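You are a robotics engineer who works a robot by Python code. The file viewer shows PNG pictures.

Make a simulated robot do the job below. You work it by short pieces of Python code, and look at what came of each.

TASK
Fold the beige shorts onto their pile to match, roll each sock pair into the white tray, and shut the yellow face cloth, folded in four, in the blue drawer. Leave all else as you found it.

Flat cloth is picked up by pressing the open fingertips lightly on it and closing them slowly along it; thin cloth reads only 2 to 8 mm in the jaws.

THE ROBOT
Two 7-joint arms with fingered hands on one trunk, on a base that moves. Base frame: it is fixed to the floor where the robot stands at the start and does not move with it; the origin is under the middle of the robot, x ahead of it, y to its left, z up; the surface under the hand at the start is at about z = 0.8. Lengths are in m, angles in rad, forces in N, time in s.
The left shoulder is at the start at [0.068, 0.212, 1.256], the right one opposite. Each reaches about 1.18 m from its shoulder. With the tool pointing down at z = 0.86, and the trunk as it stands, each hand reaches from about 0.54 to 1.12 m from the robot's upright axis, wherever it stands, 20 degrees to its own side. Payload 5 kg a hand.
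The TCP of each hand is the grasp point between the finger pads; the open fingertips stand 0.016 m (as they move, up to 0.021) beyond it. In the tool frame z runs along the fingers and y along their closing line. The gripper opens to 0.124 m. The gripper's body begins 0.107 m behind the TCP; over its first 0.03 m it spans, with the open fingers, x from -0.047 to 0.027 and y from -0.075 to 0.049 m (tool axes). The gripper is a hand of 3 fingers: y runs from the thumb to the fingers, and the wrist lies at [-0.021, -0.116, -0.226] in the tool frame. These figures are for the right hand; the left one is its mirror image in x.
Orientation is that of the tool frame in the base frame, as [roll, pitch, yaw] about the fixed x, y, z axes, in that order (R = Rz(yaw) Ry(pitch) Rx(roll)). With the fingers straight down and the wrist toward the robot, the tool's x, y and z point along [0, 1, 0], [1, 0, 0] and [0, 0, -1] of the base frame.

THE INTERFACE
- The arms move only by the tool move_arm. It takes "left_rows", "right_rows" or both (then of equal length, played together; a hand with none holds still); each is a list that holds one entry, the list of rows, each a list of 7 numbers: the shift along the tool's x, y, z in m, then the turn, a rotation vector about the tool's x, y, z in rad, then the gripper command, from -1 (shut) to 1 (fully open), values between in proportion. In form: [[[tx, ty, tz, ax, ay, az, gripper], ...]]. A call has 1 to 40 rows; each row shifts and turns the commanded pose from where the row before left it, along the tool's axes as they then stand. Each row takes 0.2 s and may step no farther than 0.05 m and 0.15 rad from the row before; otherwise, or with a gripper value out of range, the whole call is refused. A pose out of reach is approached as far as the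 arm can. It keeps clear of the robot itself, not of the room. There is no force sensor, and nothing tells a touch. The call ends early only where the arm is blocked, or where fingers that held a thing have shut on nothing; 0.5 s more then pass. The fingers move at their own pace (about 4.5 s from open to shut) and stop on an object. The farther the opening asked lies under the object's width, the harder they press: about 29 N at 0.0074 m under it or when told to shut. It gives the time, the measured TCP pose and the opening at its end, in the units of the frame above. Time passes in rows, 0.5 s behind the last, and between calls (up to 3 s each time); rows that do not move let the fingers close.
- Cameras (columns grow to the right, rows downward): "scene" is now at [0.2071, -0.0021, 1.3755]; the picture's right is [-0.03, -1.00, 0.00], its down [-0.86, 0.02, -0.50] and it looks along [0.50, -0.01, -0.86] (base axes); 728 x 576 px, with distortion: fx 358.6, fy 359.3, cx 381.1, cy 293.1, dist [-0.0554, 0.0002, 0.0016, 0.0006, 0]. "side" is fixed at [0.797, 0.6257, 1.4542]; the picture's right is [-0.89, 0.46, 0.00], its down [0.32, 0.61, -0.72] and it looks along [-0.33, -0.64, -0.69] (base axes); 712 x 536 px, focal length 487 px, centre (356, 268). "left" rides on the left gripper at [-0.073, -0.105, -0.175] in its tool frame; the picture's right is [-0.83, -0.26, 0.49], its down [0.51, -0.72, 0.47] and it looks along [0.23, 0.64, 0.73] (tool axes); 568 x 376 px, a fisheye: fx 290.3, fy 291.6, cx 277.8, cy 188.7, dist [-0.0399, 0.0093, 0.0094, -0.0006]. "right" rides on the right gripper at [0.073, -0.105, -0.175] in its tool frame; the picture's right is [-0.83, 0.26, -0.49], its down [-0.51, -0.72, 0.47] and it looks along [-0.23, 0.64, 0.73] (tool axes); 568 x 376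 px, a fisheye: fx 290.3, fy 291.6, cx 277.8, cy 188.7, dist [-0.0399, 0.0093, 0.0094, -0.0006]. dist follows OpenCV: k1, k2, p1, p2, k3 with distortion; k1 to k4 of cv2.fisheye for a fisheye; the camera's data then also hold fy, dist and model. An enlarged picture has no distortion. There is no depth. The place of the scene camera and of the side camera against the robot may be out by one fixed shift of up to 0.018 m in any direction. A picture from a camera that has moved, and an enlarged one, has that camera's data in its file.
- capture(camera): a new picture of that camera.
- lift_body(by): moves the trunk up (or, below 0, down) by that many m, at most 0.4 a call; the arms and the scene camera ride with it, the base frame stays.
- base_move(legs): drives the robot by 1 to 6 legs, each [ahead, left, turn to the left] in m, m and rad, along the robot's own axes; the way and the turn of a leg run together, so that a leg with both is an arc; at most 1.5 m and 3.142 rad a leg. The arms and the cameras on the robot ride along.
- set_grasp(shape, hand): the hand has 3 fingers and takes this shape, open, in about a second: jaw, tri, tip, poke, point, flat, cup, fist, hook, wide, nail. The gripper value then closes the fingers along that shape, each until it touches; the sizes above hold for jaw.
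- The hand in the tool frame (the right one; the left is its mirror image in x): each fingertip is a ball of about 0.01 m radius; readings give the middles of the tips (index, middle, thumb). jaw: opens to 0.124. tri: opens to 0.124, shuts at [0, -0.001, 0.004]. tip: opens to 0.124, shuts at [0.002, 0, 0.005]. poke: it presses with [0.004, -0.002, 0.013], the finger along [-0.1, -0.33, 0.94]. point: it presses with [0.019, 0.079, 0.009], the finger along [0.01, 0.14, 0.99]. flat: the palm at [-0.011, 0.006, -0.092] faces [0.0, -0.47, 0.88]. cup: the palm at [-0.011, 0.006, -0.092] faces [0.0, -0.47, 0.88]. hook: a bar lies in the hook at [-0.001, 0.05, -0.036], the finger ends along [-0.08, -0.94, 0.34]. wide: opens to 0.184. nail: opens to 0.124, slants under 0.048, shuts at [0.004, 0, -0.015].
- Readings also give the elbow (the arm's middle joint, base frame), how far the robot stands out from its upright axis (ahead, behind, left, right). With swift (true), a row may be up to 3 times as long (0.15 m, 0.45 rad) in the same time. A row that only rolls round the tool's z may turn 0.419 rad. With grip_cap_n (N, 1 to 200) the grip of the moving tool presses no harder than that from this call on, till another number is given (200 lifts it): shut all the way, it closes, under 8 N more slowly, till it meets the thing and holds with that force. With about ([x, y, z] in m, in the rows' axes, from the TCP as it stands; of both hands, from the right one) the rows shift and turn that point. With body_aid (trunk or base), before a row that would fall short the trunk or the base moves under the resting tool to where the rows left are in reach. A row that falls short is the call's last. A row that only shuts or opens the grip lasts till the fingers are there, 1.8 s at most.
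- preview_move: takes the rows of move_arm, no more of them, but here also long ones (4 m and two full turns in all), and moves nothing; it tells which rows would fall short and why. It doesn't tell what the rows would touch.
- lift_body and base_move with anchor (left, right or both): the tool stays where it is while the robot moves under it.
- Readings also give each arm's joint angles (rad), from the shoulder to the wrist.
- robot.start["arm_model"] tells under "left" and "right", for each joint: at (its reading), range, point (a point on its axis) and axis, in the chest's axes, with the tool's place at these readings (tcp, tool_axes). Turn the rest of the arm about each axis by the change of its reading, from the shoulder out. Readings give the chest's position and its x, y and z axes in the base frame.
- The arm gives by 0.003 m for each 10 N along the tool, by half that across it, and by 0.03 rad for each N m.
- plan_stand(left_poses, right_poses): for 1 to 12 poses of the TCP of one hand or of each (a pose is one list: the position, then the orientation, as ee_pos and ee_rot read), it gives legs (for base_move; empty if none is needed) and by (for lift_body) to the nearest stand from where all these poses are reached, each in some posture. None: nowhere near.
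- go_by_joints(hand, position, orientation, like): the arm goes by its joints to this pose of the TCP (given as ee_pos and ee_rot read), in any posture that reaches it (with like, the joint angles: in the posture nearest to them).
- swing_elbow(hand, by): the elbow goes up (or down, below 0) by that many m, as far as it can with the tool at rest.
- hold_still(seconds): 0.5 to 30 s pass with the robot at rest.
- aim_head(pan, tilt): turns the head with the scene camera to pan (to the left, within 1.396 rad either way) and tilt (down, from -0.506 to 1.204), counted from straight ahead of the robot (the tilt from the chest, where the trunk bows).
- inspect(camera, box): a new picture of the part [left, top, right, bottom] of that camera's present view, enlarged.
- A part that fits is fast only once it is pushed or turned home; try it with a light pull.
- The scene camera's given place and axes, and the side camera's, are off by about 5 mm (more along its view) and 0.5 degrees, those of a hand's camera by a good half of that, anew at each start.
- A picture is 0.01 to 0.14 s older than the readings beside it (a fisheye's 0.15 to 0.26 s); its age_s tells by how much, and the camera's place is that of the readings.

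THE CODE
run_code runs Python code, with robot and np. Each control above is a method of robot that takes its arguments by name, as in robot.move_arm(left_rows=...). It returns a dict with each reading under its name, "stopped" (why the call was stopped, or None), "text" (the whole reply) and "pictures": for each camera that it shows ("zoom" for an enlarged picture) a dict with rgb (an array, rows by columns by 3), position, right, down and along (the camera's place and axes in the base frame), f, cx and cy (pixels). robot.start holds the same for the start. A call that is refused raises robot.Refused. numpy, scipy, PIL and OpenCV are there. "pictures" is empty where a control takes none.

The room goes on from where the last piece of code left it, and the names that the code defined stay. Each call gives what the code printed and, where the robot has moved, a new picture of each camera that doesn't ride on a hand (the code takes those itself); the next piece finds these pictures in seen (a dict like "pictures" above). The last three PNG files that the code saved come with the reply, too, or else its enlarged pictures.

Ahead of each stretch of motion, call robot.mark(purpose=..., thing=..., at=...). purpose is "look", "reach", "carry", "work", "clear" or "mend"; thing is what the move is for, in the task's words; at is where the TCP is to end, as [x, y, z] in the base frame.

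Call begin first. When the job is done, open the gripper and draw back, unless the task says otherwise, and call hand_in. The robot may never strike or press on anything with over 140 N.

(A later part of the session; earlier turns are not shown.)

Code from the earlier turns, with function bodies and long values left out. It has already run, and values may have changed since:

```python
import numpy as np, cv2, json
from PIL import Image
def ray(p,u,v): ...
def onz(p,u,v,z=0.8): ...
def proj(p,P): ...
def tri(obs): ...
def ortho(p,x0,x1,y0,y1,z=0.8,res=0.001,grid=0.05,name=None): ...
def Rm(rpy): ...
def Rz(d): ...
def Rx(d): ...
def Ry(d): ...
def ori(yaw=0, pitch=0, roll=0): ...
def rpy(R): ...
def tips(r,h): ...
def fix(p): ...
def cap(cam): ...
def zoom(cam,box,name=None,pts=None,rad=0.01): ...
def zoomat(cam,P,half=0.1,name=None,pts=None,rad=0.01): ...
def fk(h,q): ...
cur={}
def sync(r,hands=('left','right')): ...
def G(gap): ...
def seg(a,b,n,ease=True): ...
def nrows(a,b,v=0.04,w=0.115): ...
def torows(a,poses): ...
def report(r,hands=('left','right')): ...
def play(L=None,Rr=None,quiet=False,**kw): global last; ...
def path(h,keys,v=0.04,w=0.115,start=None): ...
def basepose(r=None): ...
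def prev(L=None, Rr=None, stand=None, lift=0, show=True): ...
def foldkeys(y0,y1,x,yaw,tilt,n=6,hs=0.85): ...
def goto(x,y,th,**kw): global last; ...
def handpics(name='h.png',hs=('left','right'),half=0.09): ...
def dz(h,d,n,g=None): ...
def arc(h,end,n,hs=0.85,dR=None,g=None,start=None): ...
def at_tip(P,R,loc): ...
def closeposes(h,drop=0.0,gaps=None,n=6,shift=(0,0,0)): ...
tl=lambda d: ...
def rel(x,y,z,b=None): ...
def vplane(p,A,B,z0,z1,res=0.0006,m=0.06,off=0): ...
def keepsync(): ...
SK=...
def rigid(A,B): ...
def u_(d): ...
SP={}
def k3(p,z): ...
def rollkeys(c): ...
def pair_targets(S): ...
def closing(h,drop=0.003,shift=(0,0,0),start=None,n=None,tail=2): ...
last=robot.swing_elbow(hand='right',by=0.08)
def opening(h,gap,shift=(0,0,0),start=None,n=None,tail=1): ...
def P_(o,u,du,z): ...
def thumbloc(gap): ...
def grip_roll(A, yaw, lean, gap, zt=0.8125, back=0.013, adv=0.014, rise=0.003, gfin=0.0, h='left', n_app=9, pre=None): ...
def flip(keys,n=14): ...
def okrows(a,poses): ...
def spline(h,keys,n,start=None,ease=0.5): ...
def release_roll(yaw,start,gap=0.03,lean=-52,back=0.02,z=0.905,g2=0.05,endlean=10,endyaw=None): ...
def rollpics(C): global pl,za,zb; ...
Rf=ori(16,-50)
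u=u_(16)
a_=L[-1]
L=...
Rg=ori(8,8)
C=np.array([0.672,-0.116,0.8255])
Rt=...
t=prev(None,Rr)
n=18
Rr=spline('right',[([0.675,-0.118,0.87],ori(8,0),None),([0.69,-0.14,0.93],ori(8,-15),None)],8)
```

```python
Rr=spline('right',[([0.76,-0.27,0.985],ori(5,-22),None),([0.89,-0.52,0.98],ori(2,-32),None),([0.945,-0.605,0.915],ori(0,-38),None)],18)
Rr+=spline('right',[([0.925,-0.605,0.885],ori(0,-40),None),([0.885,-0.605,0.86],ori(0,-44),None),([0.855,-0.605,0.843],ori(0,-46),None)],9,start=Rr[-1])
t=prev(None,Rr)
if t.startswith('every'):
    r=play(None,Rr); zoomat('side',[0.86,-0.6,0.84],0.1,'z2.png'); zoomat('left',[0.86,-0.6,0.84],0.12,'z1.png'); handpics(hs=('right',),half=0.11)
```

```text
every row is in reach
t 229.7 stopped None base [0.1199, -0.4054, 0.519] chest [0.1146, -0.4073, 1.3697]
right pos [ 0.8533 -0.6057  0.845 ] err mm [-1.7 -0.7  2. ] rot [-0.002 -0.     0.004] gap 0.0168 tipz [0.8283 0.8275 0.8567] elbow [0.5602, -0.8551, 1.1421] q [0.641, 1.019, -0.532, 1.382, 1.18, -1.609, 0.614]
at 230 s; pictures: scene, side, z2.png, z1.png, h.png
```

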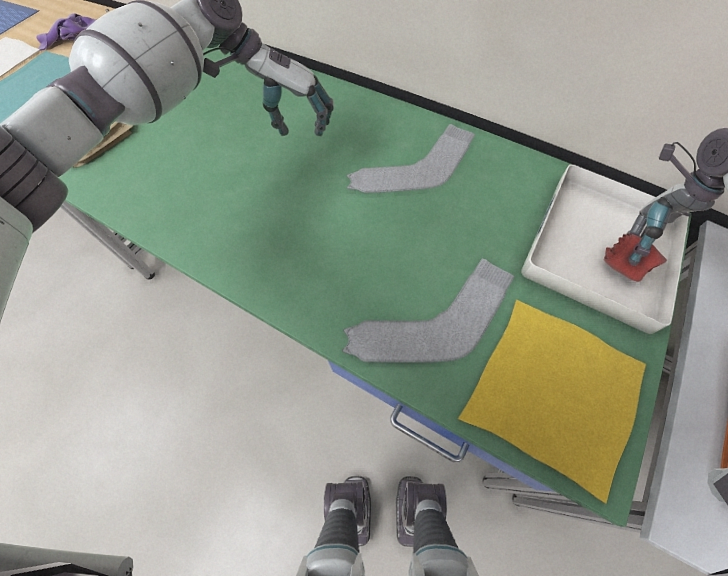

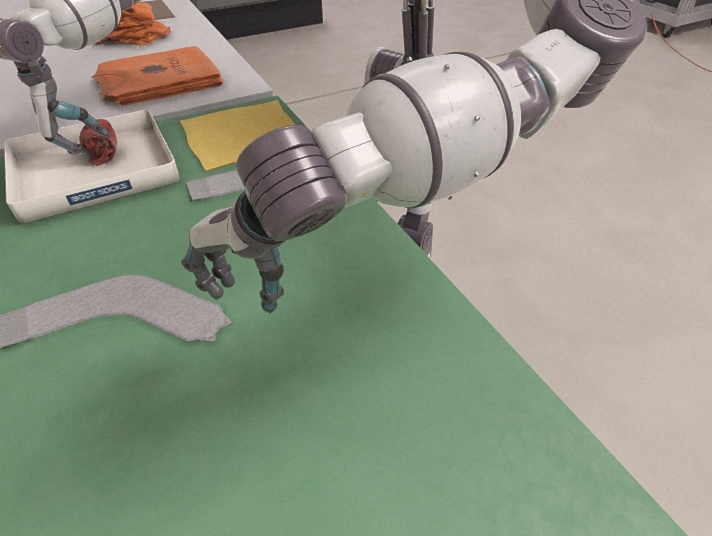

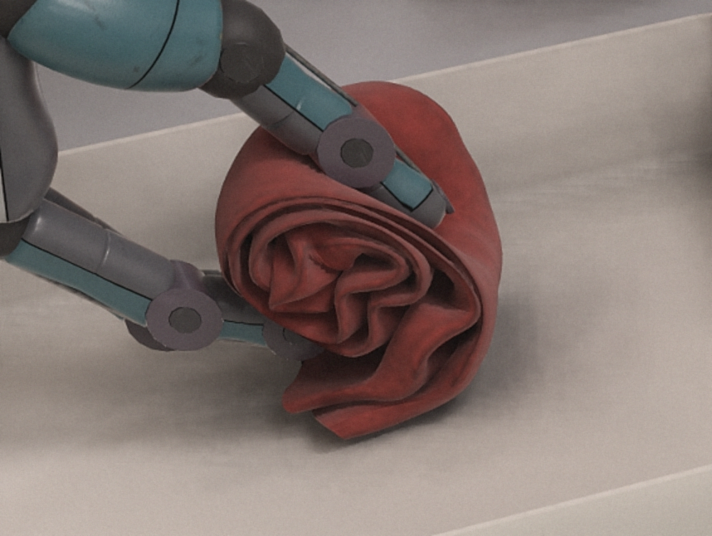

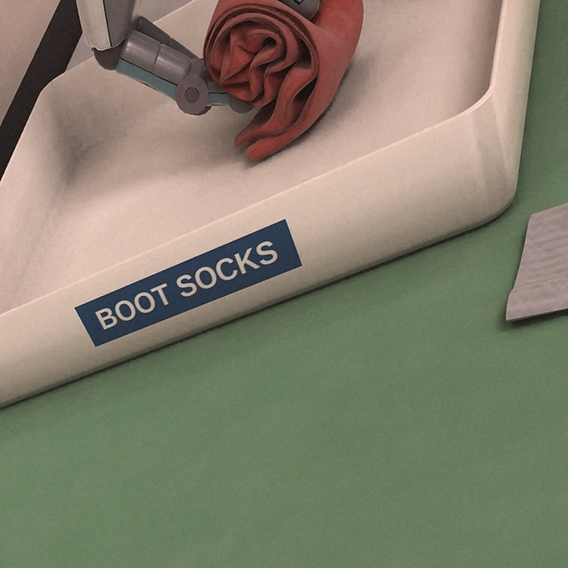

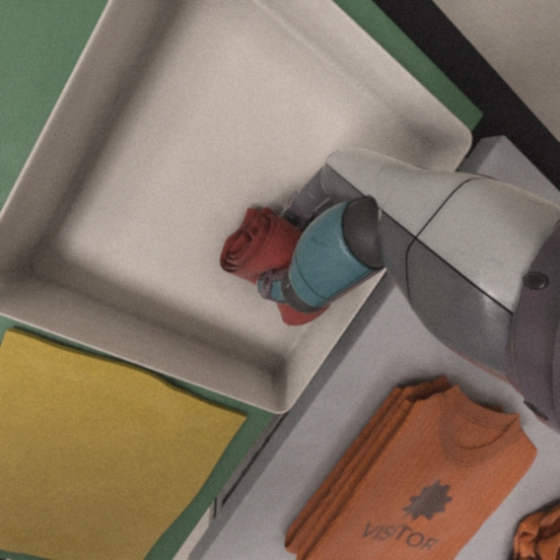

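```python
robot.mark(purpose="clear", thing="red sock pair", at=[0.93,-0.5,0.97])
Rf=ori(0,-34)
Rr=path('right',[([0.853,-0.605,0.8295],Rf,None,4)])
a_=Rr[-1]; n=10
for i in range(n):
    s=(i+1)/n; gp=0.02+0.058*s
    Rr.append([a_[0]+[0.008*s,0,0.0165*s],Rf,G(gp)])
a_=Rr[-1]
Rr+=spline('right',[(a_[0]+[0.022,0,0.035],ori(0,-25),G(0.085)),(a_[0]+[0.03,0.02,0.10],ori(0,-10),G(0.085)),([0.96,-0.38,0.97],ori(0,0),G(0.056))],14,start=a_)
t=prev(None,Rr)
if t.startswith('every'):
    r=play(None,Rr); zoomat('side',[0.86,-0.6,0.84],0.1,'z2.png'); zoomat('left',[0.86,-0.6,0.84],0.12,'z1.png'); zoomat('scene',[0.86,-0.6,0.84],0.1,'z3.png')
```

```text
every row is in reach
t 235.9 stopped None base [0.1199, -0.4054, 0.519] chest [0.1144, -0.4079, 1.3697]
right pos [ 0.958  -0.3818  0.9725] err mm [-2.  -1.8  2.5] rot [-0.002  0.004 -0.004] gap 0.056 tipz [0.9669 0.9672 0.9703] elbow [0.6009, -0.7631, 1.112] q [0.822, 0.826, -0.604, 1.723, 0.464, -1.475, 1.011]
at 236 s; pictures: scene, side, z2.png, z1.png, z3.png
```

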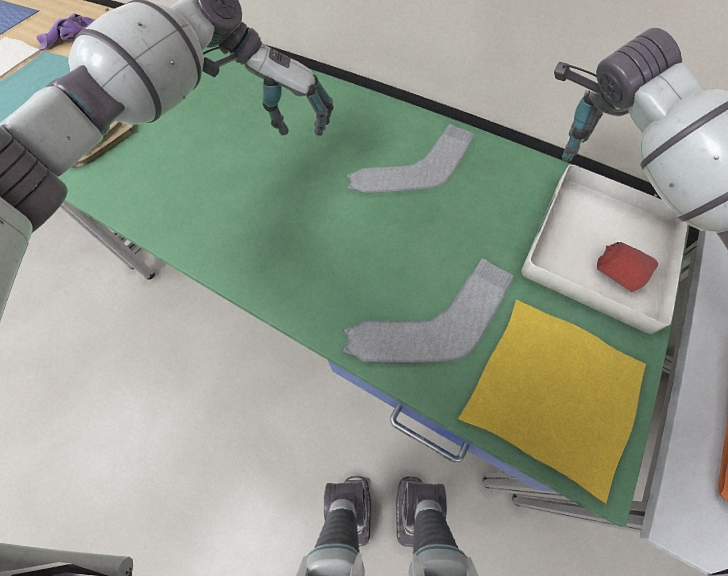

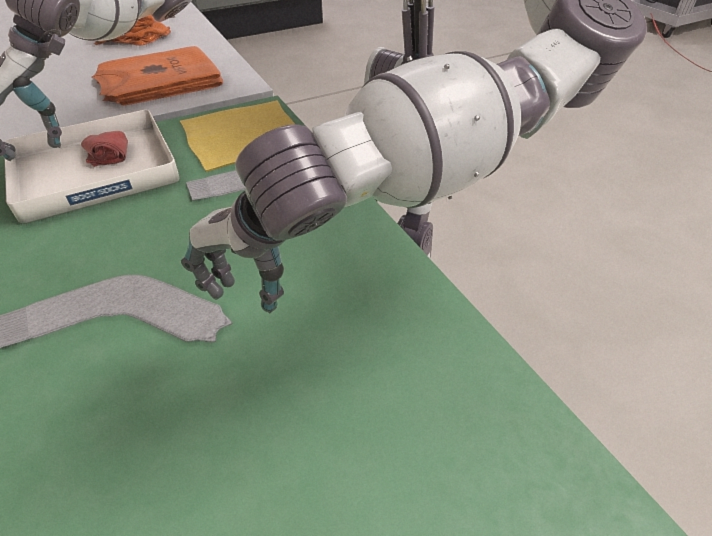

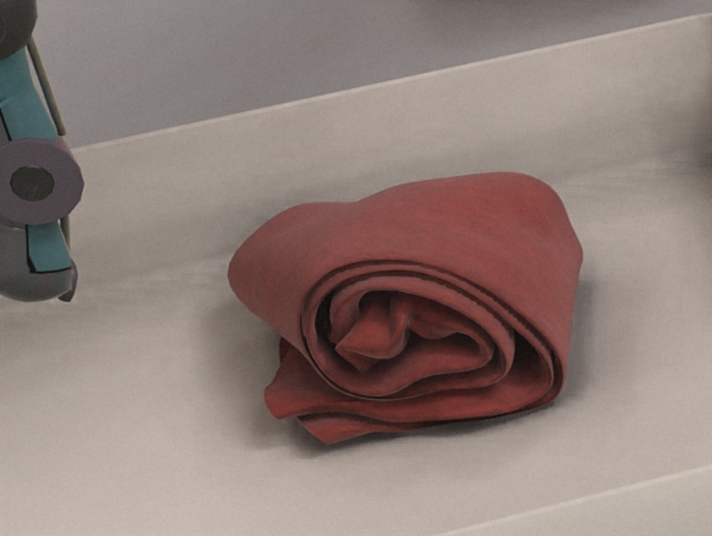

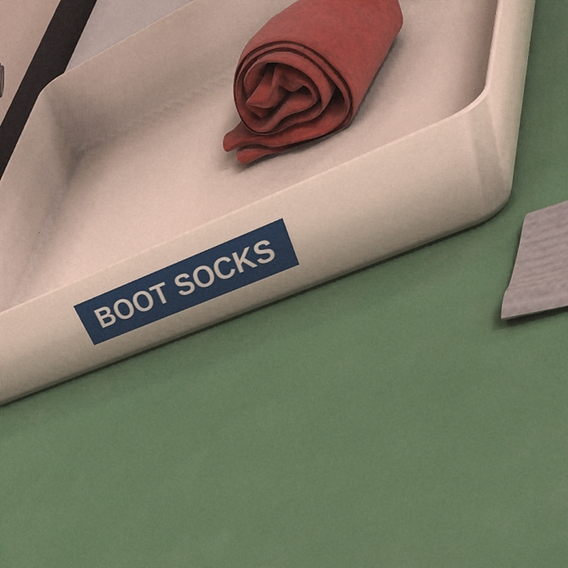

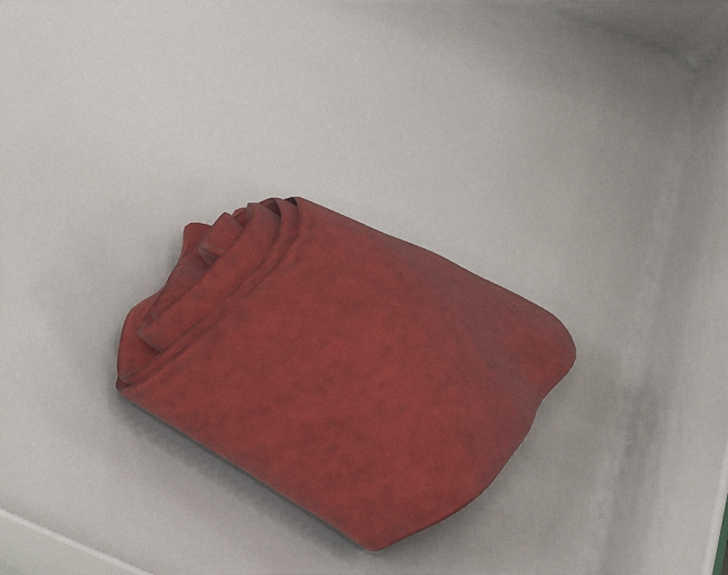

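```python
S=SP['g']; A=np.array(SK['gf'])
S['toe']=A[:2].mean(0)+0.058*u_(-56)[:2]; S['cuff']=A[2:].mean(0)-0.053*u_(0)[:2]
robot.mark(purpose="reach", thing="grey sock pair", at=k3(S['toe'],0.816))
gl=G(0.05); gr=G(0.056)
L=spline('left',[(k3(S['toe']+[-0.005,0.01],0.87),ori(-56),gl),(k3(S['toe'],0.83),None,gl)],12)
Rr=spline('right',[(k3(S['cuff']+[-0.005,-0.02],0.88),ori(0),gr),(k3(S['cuff'],0.83),None,gr)],12)
L+=path('left',[(k3(S['toe'],0.816),None,gl,3)],start=L[-1]); Rr+=path('right',[(k3(S['cuff'],0.8135),None,gr,3)],start=Rr[-1])
t=prev(L,Rr)
if t.startswith('every'):
    r=play(L,Rr); handpics(half=0.07)
```

```text
every row is in reach
t 239.4 stopped None base [0.1199, -0.4054, 0.519] chest [0.1136, -0.4077, 1.3703]
left pos [0.7899 0.0276 0.8182] err mm [-0.5 -0.6  2.2] rot [-0.003 -0.002  0.006] gap 0.0496 tipz [0.8134 0.8126 0.8146] elbow [0.313, 0.1009, 1.1452] q [1.22, 0.349, -1.225, 0.899, 1.703, -1.066, -1.199]
right pos [ 1.0403 -0.1026  0.8157] err mm [-2.2 -1.1  2.2] rot [-0.002  0.004 -0.002] gap 0.056 tipz [0.8101 0.8104 0.8135] elbow [0.6181, -0.433, 1.1169] q [1.145, 0.178, -0.805, 0.693, 0.194, -1.065, 1.016]
at 239 s; pictures: scene, side, h.png
```

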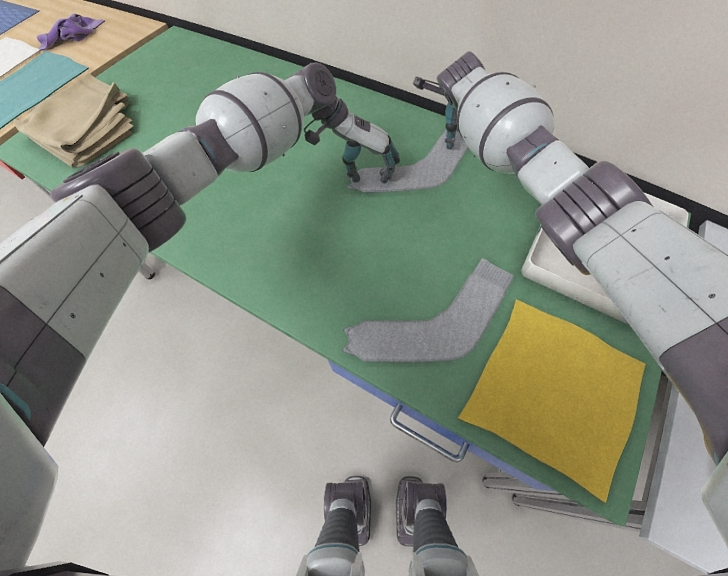

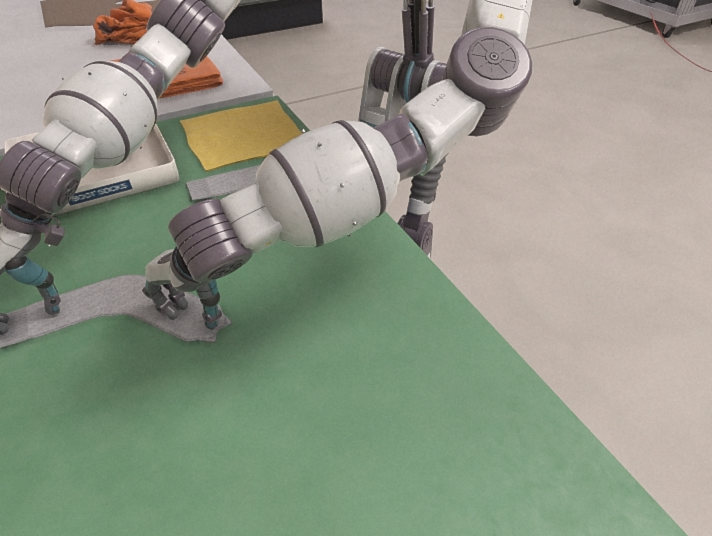

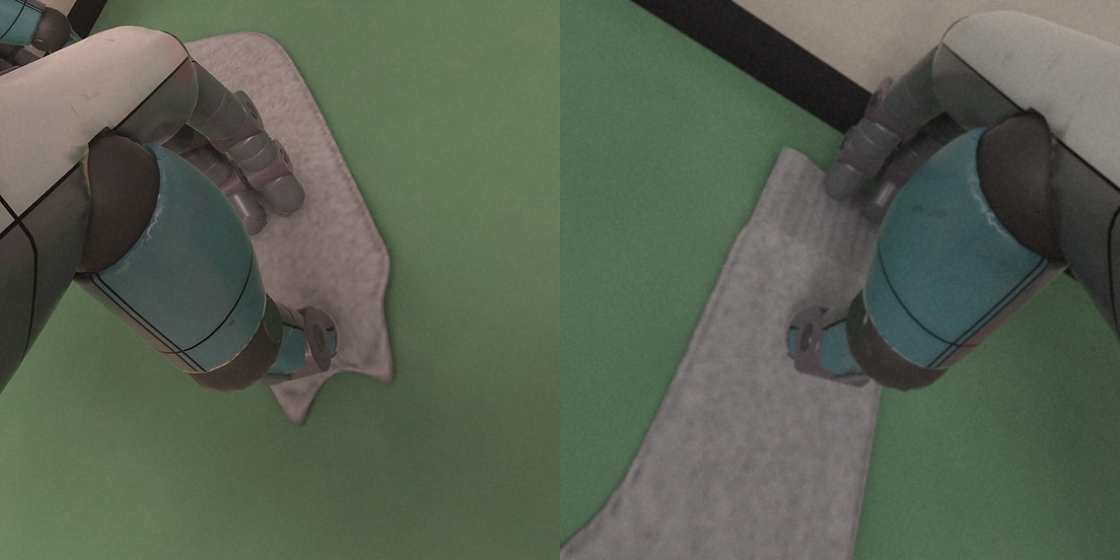

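```python
cur['right'][0]=cur['right'][0]+[-0.0017,-0.001,0.0022]
cur['left'][0]=cur['left'][0]+[-0.0006,-0.0006,0.0006]
L=path('left',[(cur['left'][0]+[0,0,-0.0005],ori(-56,1),None,1)]); Rr=path('right',[(cur['right'][0]+[0,0,-0.003],ori(0,2),None,1)])
L+=closing('left',0.002,0.021*u_(-56),start=L[-1],n=10); Rr+=closing('right',0.0025,-0.024*u_(0),start=Rr[-1],n=10)
r=play(L,Rr); handpics(half=0.06); zoom('side',[0,250,260,360],'z1.png');
```

```text
t 242.5 stopped None base [0.1199, -0.4054, 0.519] chest [0.1129, -0.4084, 1.3702]
left pos [0.8012 0.0097 0.8166] err mm [-0.4 -0.5  2.5] rot [-0.    -0.     0.001] gap 0.0036 tipz [0.8132 0.8157 0.8167] elbow [0.323, 0.0889, 1.1411] q [1.216, 0.314, -1.215, 0.871, 1.7, -1.061, -1.206]
right pos [ 1.0168 -0.1038  0.813 ] err mm [ 0.  -1.3  2.8] rot [-0.002 -0.002 -0.002] gap 0.0032 tipz [0.8095 0.8102 0.8131] elbow [0.6099, -0.4588, 1.0921] q [1.077, 0.218, -0.819, 0.85, 0.134, -1.122, 1.084]
at 243 s; pictures: scene, side, h.png, z1.png
```

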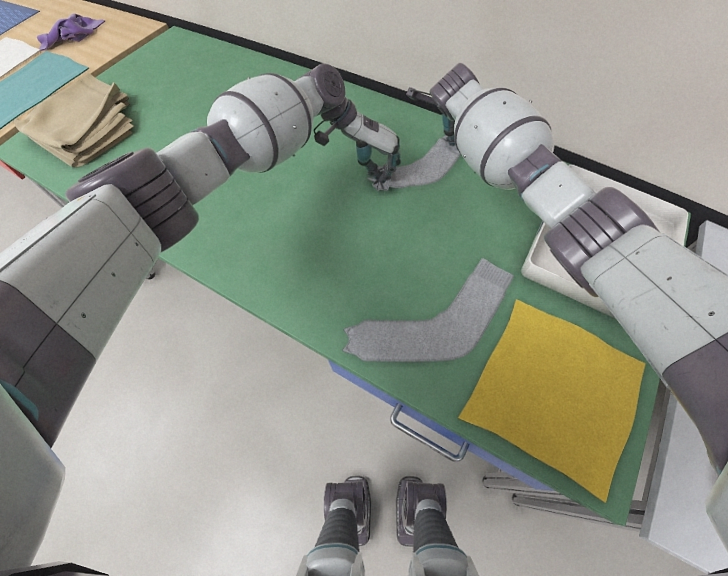

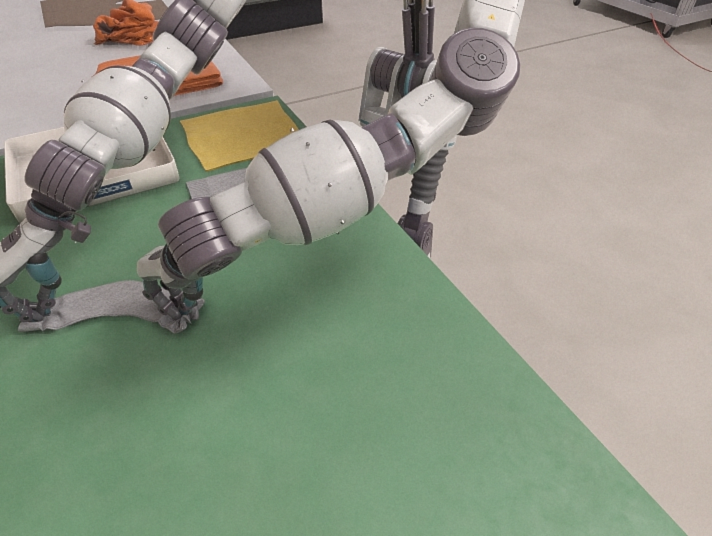

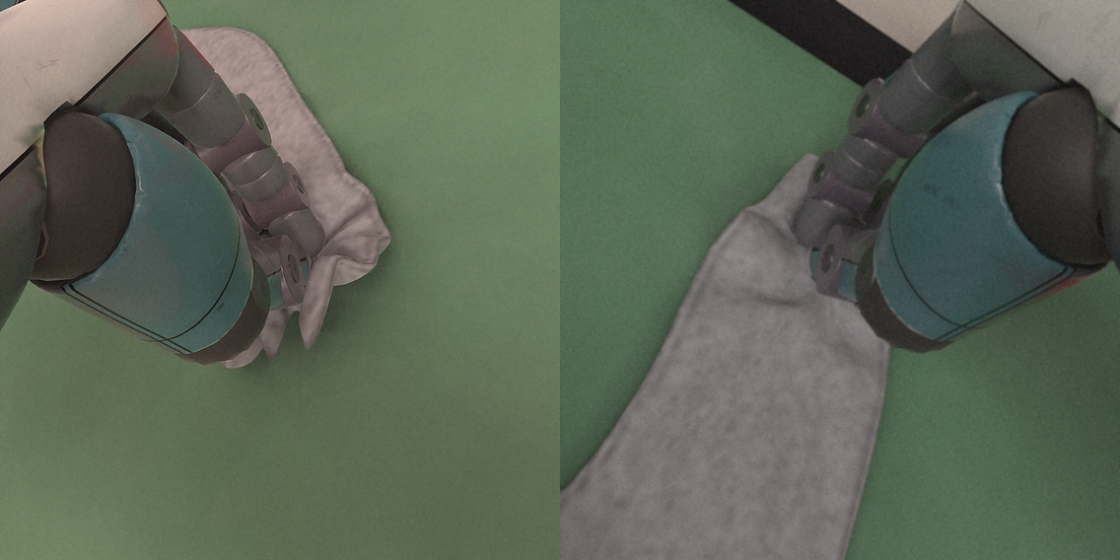

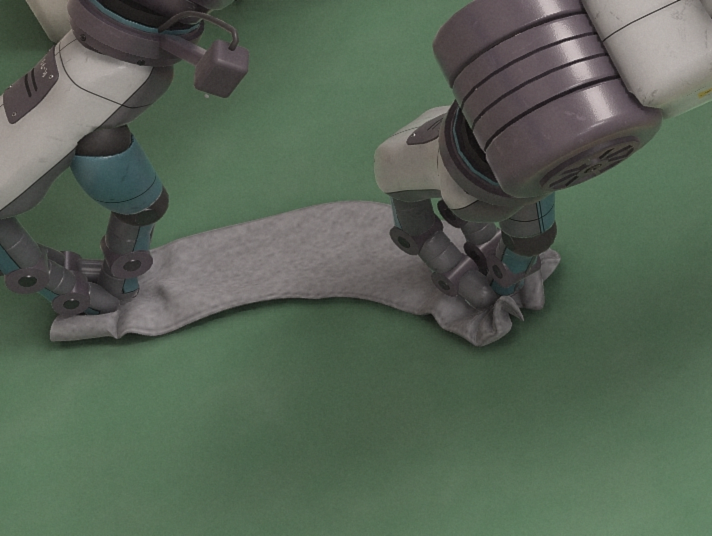

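```python
robot.mark(purpose="carry", thing="grey sock pair", at=[0.426,-0.218,0.825])
r=play(dz('left',0.032,4),dz('right',0.034,4)); print(r['left_fingertips'],r['right_fingertips']); zoom('side',[0,240,260,350],'z1.png'); handpics(half=0.07)
```

```text
t 244.7 stopped None base [0.1199, -0.4054, 0.519] chest [0.1143, -0.4072, 1.3699]
left pos [0.8016 0.0103 0.8464] err mm [0.  0.1 0.3] rot [ 0.003 -0.001  0.001] gap 0.0024 tipz [0.8409 0.841  0.8455] elbow [0.318, 0.1041, 1.155] q [1.248, 0.349, -1.236, 0.944, 1.707, -1.07, -1.147]
right pos [ 1.0169 -0.1031  0.8443] err mm [ 0.1 -0.6  0.1] rot [-0.003  0.    -0.002] gap 0.0012 tipz [0.8399 0.8424 0.844 ] elbow [0.6179, -0.4689, 1.099] q [1.093, 0.248, -0.827, 0.925, 0.164, -1.189, 1.077]
[[-0.0096, 0.0098, 0.0056], [0.0169, 0.0104, 0.0056], [0.0021, -0.0083, 0.0008]] [[0.0043, 0.0101, 0.0047], [-0.0163, 0.0073, 0.0022], [-0.002, -0.0021, 0.0002]]
at 245 s; pictures: scene, side, z1.png, h.png
```

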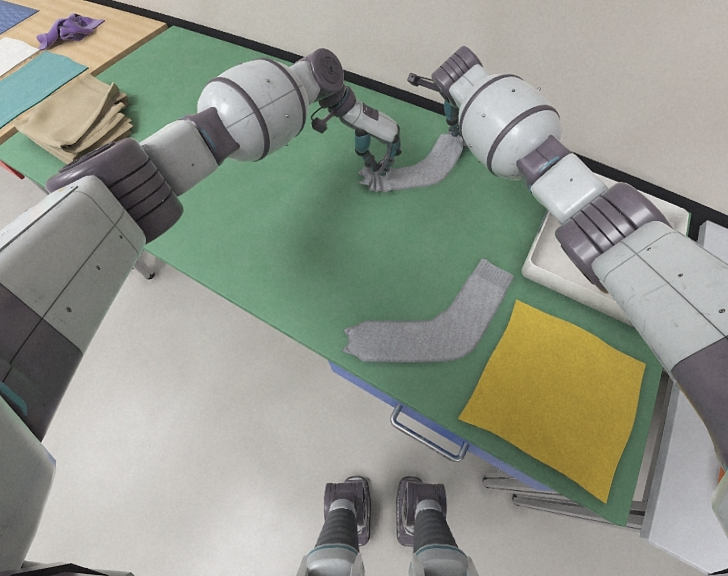

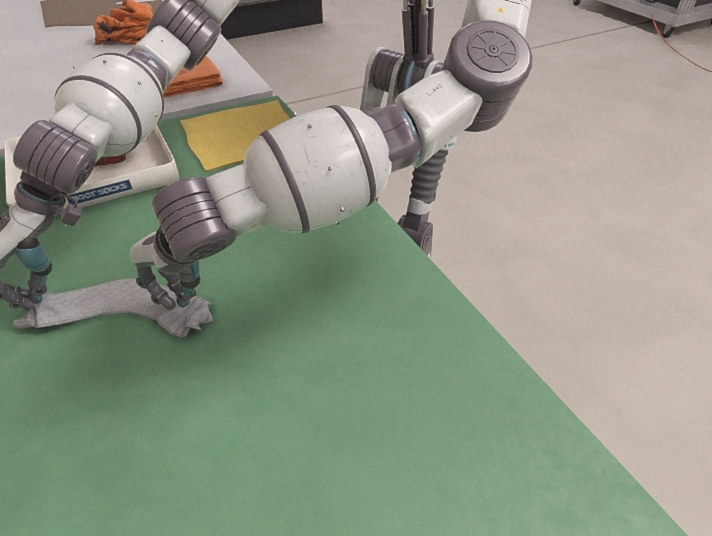

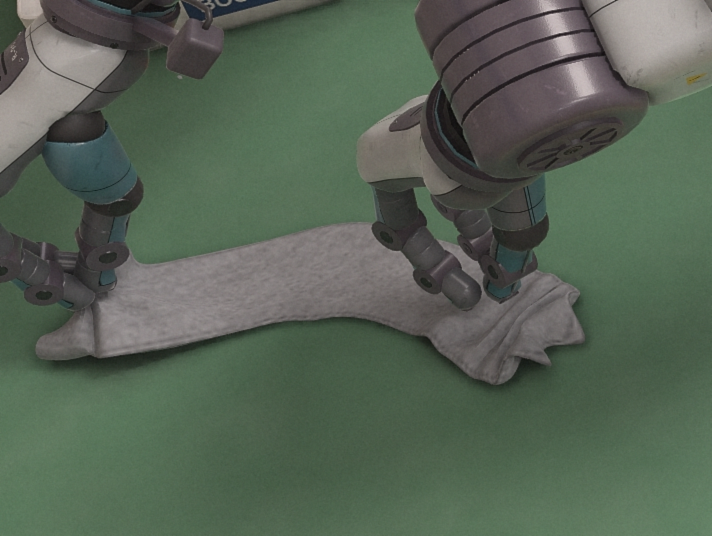

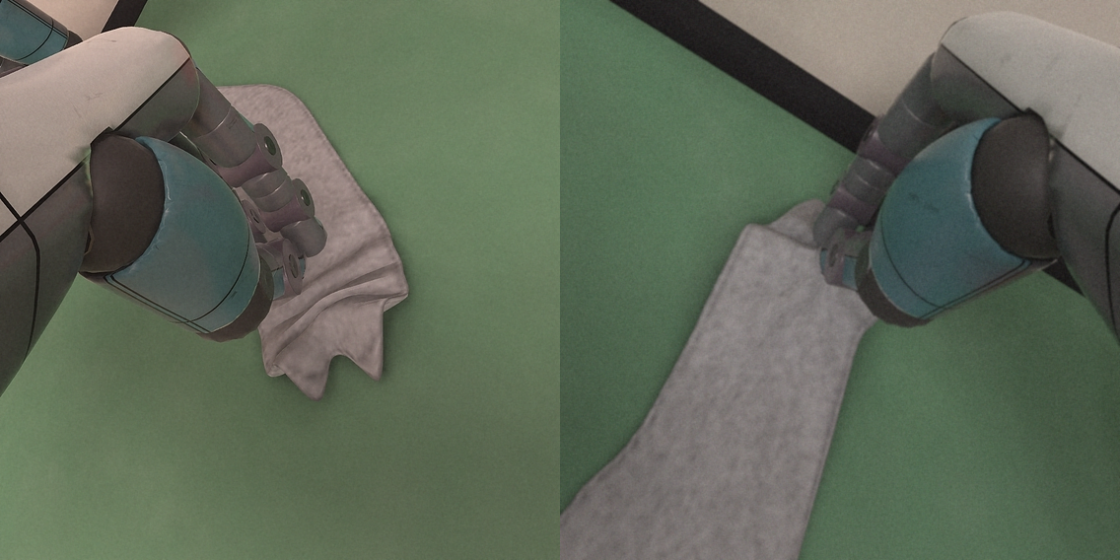

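```python
zk=zoom('side',[0,240,260,350]); pl=zoomat('left',[0.8,0.01,0.81],0.1); sp=zoomat('scene',[0.82,-0.01,0.81],0.1)
Image.fromarray(np.hstack([ortho(p,0.72,0.92,-0.12,0.10,z=0.805,res=0.0004,grid=0.02) for p in (zk,pl,sp)])).save('o.png')
```

```text
at 245 s; pictures: o.png
```

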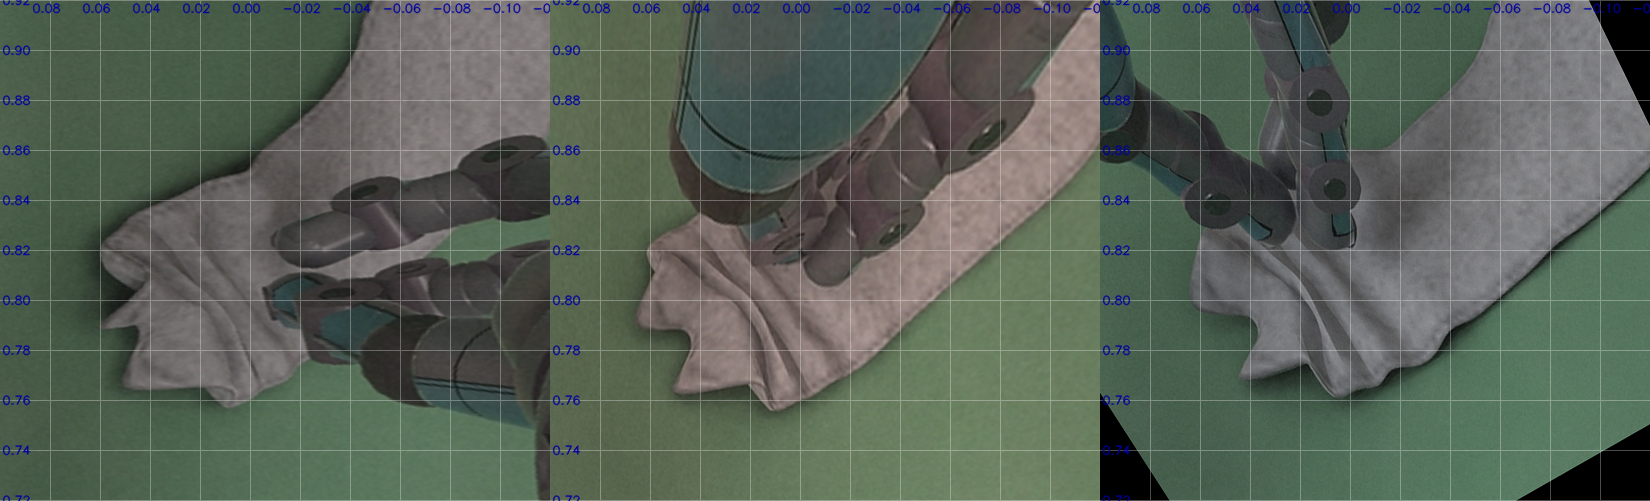

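```python
robot.mark(purpose="mend", thing="grey sock pair", at=[0.806,0.009,0.815])
gl=G(0.052)
L=path('left',[([0.806,0.009,0.842],ori(-56,1),gl,8),([0.806,0.009,0.8155],None,gl,4)])
L+=closing('left',0.003,0.006*u_(-56),start=L[-1])
r=play(L); print(r['left_fingertips']); zoom('side',[110,260,240,358],'z1.png'); handpics(hs=('left',),half=0.06)
```

```text
t 251.1 stopped None base [0.1199, -0.4054, 0.519] chest [0.1136, -0.4077, 1.3698]
left pos [0.8093 0.0037 0.8166] err mm [-0.1 -0.3  4.1] rot [-0.002 -0.001 -0.   ] gap 0.0088 tipz [0.8134 0.8142 0.8157] elbow [0.331, 0.082, 1.143] q [1.225, 0.293, -1.218, 0.846, 1.705, -1.059, -1.211]
[[-0.0082, 0.0118, 0.0034], [0.0153, 0.0107, 0.0026], [-0.0019, -0.0083, 0.0007]]
at 251 s; pictures: scene, side, z1.png, h.png
```

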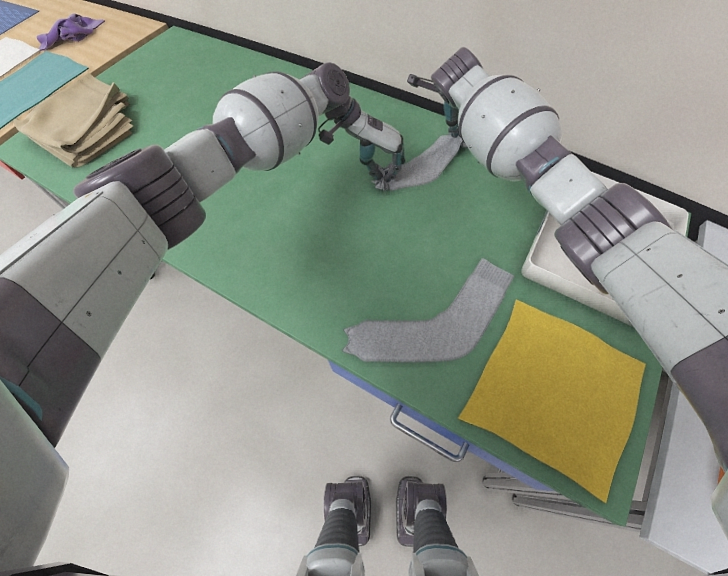

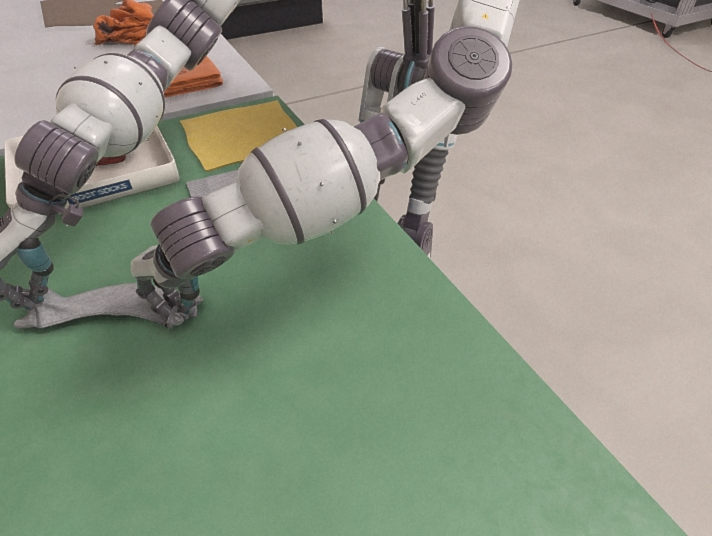

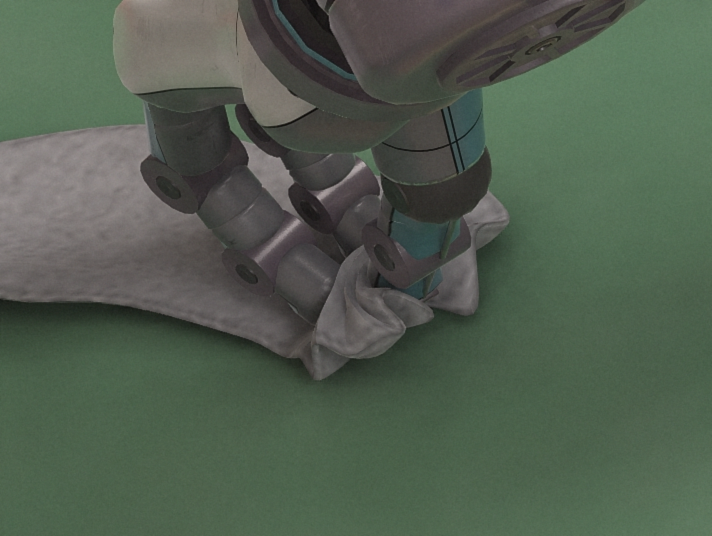

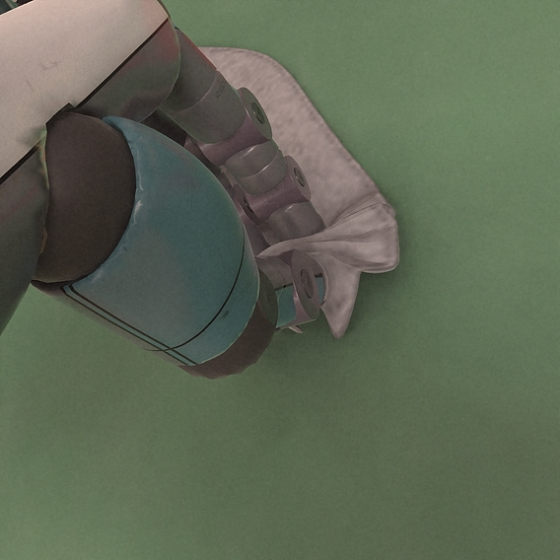

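```python
print(cur)
print(S)
p=cap('scene')
o=ortho(p,0.3,1.15,-0.75,0.2,0.8,name='o1') if False else None
```

```text
{'left': [array([0.8094, 0.004 , 0.8125]), array([[ 0.829 ,  0.5591,  0.0098],
       [ 0.5592, -0.8289, -0.0145],
       [ 0.    ,  0.0175, -0.9998]]), -1.0], 'right': [array([ 1.0168, -0.1025,  0.8442]), array([[ 0.    ,  0.9994,  0.0349],
       [ 1.    ,  0.    ,  0.    ],
       [ 0.    ,  0.0349, -0.9994]]), -1.0]}
{'th': np.float64(-5.536682951937634), 'toe': array([0.7904, 0.0282]), 'cuff': array([ 1.0425, -0.1015]), 'toe2': array([ 0.4156, -0.1952]), 'cuff2': array([ 0.6619, -0.3544]), 'fh': -56, 'lh': 0, 'f': <function rigid.<locals>.<lambda> at 0x7f1da4953ec0>}
at 251 s; pictures: none, as the robot has not moved
```

```python
ps=cap('scene'); pd=cap('side')
Image.fromarray(np.hstack([ps['rgb'][:536],pd['rgb']])).save('a.png')
Image.fromarray(np.hstack([ortho(ps,0.3,1.13,-0.75,0.15,z=0.8,res=0.0012),ortho(pd,0.3,1.13,-0.75,0.15,z=0.8,res=0.0012)])).save('o.png')
handpics('h.png')
print(pair_targets(S)); report(last)
```

```text
(array([ 0.435 , -0.2264]), array([ 0.6312, -0.3524]), array([0.5405, 0.8413]))
t 251.1 stopped None base [0.1199, -0.4054, 0.519] chest [0.1136, -0.4077, 1.3698]
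left pos [0.8093 0.0037 0.8166] err mm [-0.1 -0.3  4.1] rot [-0.002 -0.001 -0.   ] gap 0.0088 tipz [0.8134 0.8142 0.8157] elbow [0.331, 0.082, 1.143] q [1.225, 0.293, -1.218, 0.846, 1.705, -1.059, -1.211]
right pos [ 1.0155 -0.1034  0.8432] err mm [-1.3 -0.9 -1. ] rot [-0.003  0.    -0.002] gap 0.0012 tipz [0.8388 0.8413 0.8429] elbow [0.6179, -0.4688, 1.0978] q [1.091, 0.246, -0.827, 0.923, 0.164, -1.189, 1.077]
at 251 s; pictures: a.png, o.png, h.png
```

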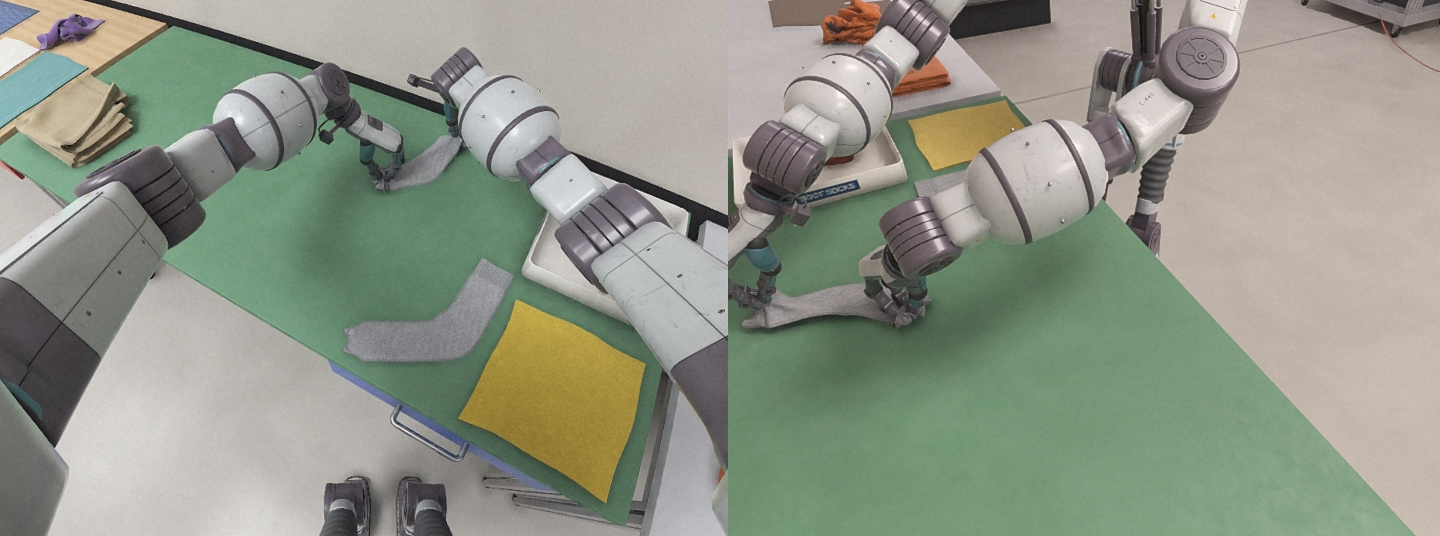

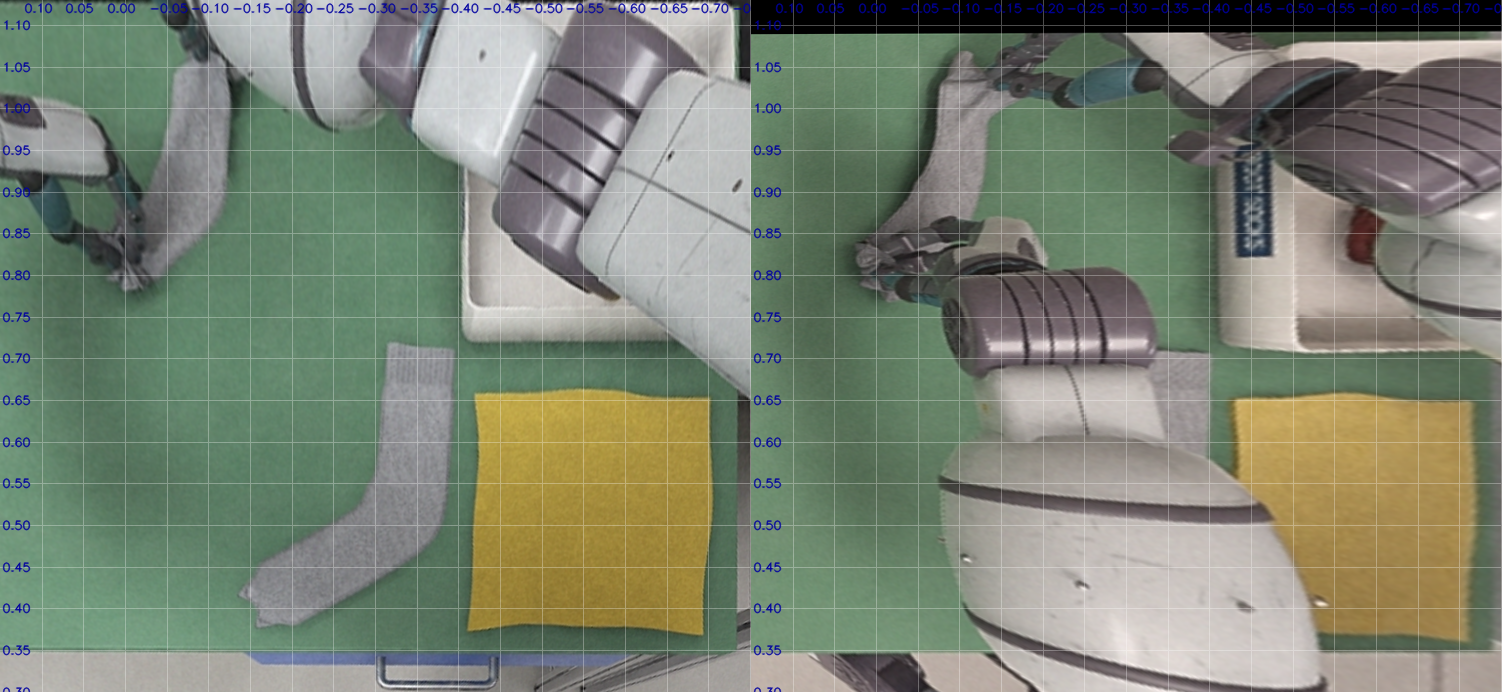

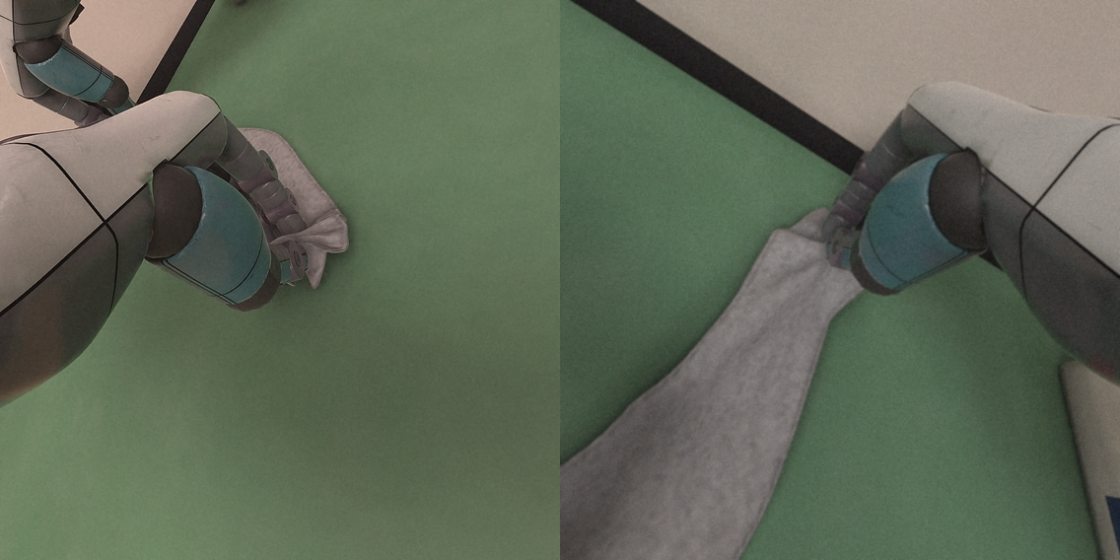

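```python
ta,tb,tn=pair_targets(S)
ta=ta+0.006*u_(-62)[:2]
print(ta,tb,np.linalg.norm(tb-ta))
a0=cur['left'][0]; b0=cur['right'][0]
RL=ori(-61.5,1); RR=ori(-5.5,2)
KL=[(k3(a0[:2]+[-0.005,-0.003],0.86),None,-1),(k3(a0[:2]*0.8+0.2*ta,0.935),None,-1),(k3(a0[:2]*0.35+0.65*(ta-0.055*tn),0.95),RL,-1),(k3(ta-0.055*tn,0.94),RL,-1)]
KR=[(k3(b0[:2]+[-0.007,-0.002],0.872),None,-1),(k3(b0[:2]*0.8+0.2*tb,0.935),None,-1),(k3(b0[:2]*0.35+0.65*(tb-0.055*tn),0.95),RR,-1),(k3(tb-0.055*tn,0.94),RR,-1)]
L=spline('left',KL,26); Rr=spline('right',KR,26)
print(len(L),len(Rr),[round(np.linalg.norm(a[0]-b[0]),3) for a,b in zip(L,Rr)])
prev(L,Rr)
```

```text
[ 0.4378 -0.2316] [ 0.6312 -0.3524] 0.22798312390557438
26 26 [np.float64(0.234), np.float64(0.231), np.float64(0.228), np.float64(0.225), np.float64(0.223), np.float64(0.222), np.float64(0.223), np.float64(0.224), np.float64(0.224), np.float64(0.225), np.float64(0.225), np.float64(0.225), np.float64(0.225), np.float64(0.225), np.float64(0.226), np.float64(0.226), np.float64(0.226), np.float64(0.226), np.float64(0.226), np.float64(0.227), np.float64(0.227), np.float64(0.227), np.float64(0.227), np.float64(0.228), np.float64(0.228), np.float64(0.228)]
every row is in reach
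at 251 s; pictures: scene, side
```

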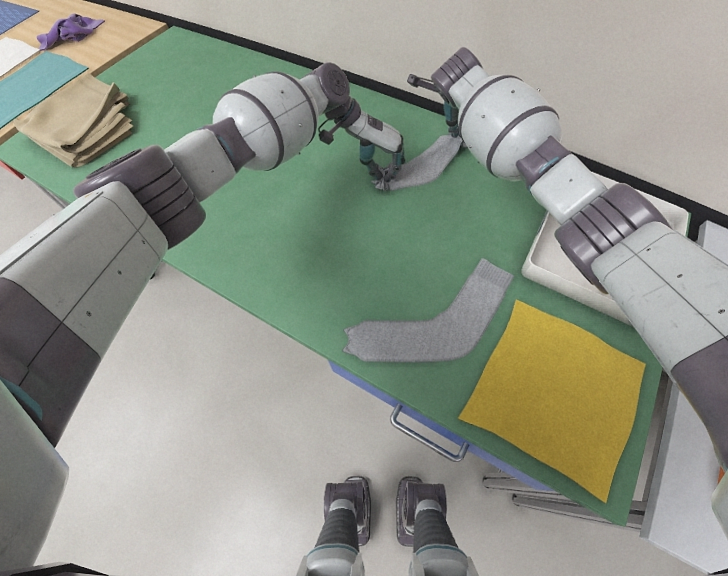

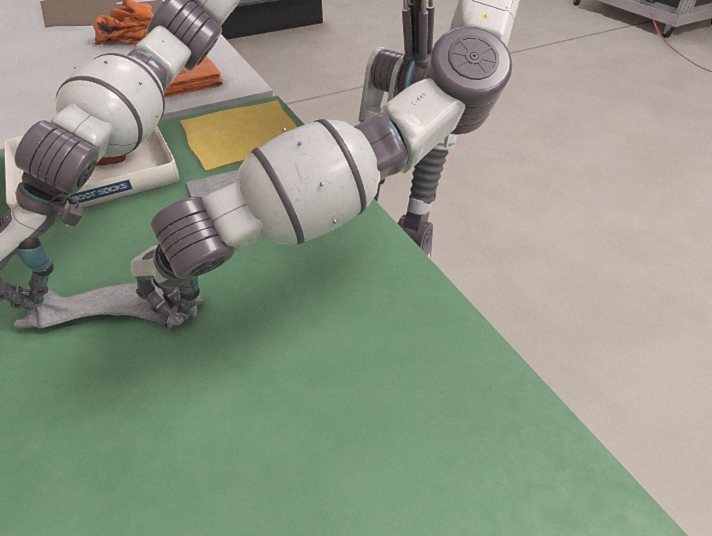

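```python
robot.mark(purpose='carry',thing='grey sock onto its mate',at=[float(x) for x in k3(ta,0.8225)])
r=play(L[:18],Rr[:18])
Lrest,Rrest=L[18:],Rr[18:]
handpics('h.png',half=0.14)
```

```text
t 255.3 stopped None base [0.1199, -0.4054, 0.519] chest [0.1155, -0.4065, 1.3697]
left pos [ 0.5373 -0.1876  0.9496] err mm [ 0.8  0.3 -0.3] rot [0.001 0.003 0.003] gap 0.004 tipz [0.9446 0.9451 0.9478] elbow [0.156, 0.2071, 1.174] q [1.19, 0.754, -1.36, 2.079, 1.363, -0.981, -0.38]
right pos [ 0.7277 -0.3092  0.949 ] err mm [ 0.1 -0.2 -0.8] rot [ 0.004 -0.002  0.001] gap 0.0012 tipz [0.9447 0.947  0.949 ] elbow [0.5481, -0.7389, 1.0371] q [0.639, 0.703, -0.724, 2.182, 0.171, -1.864, 1.367]
at 255 s; pictures: scene, side, h.png
```

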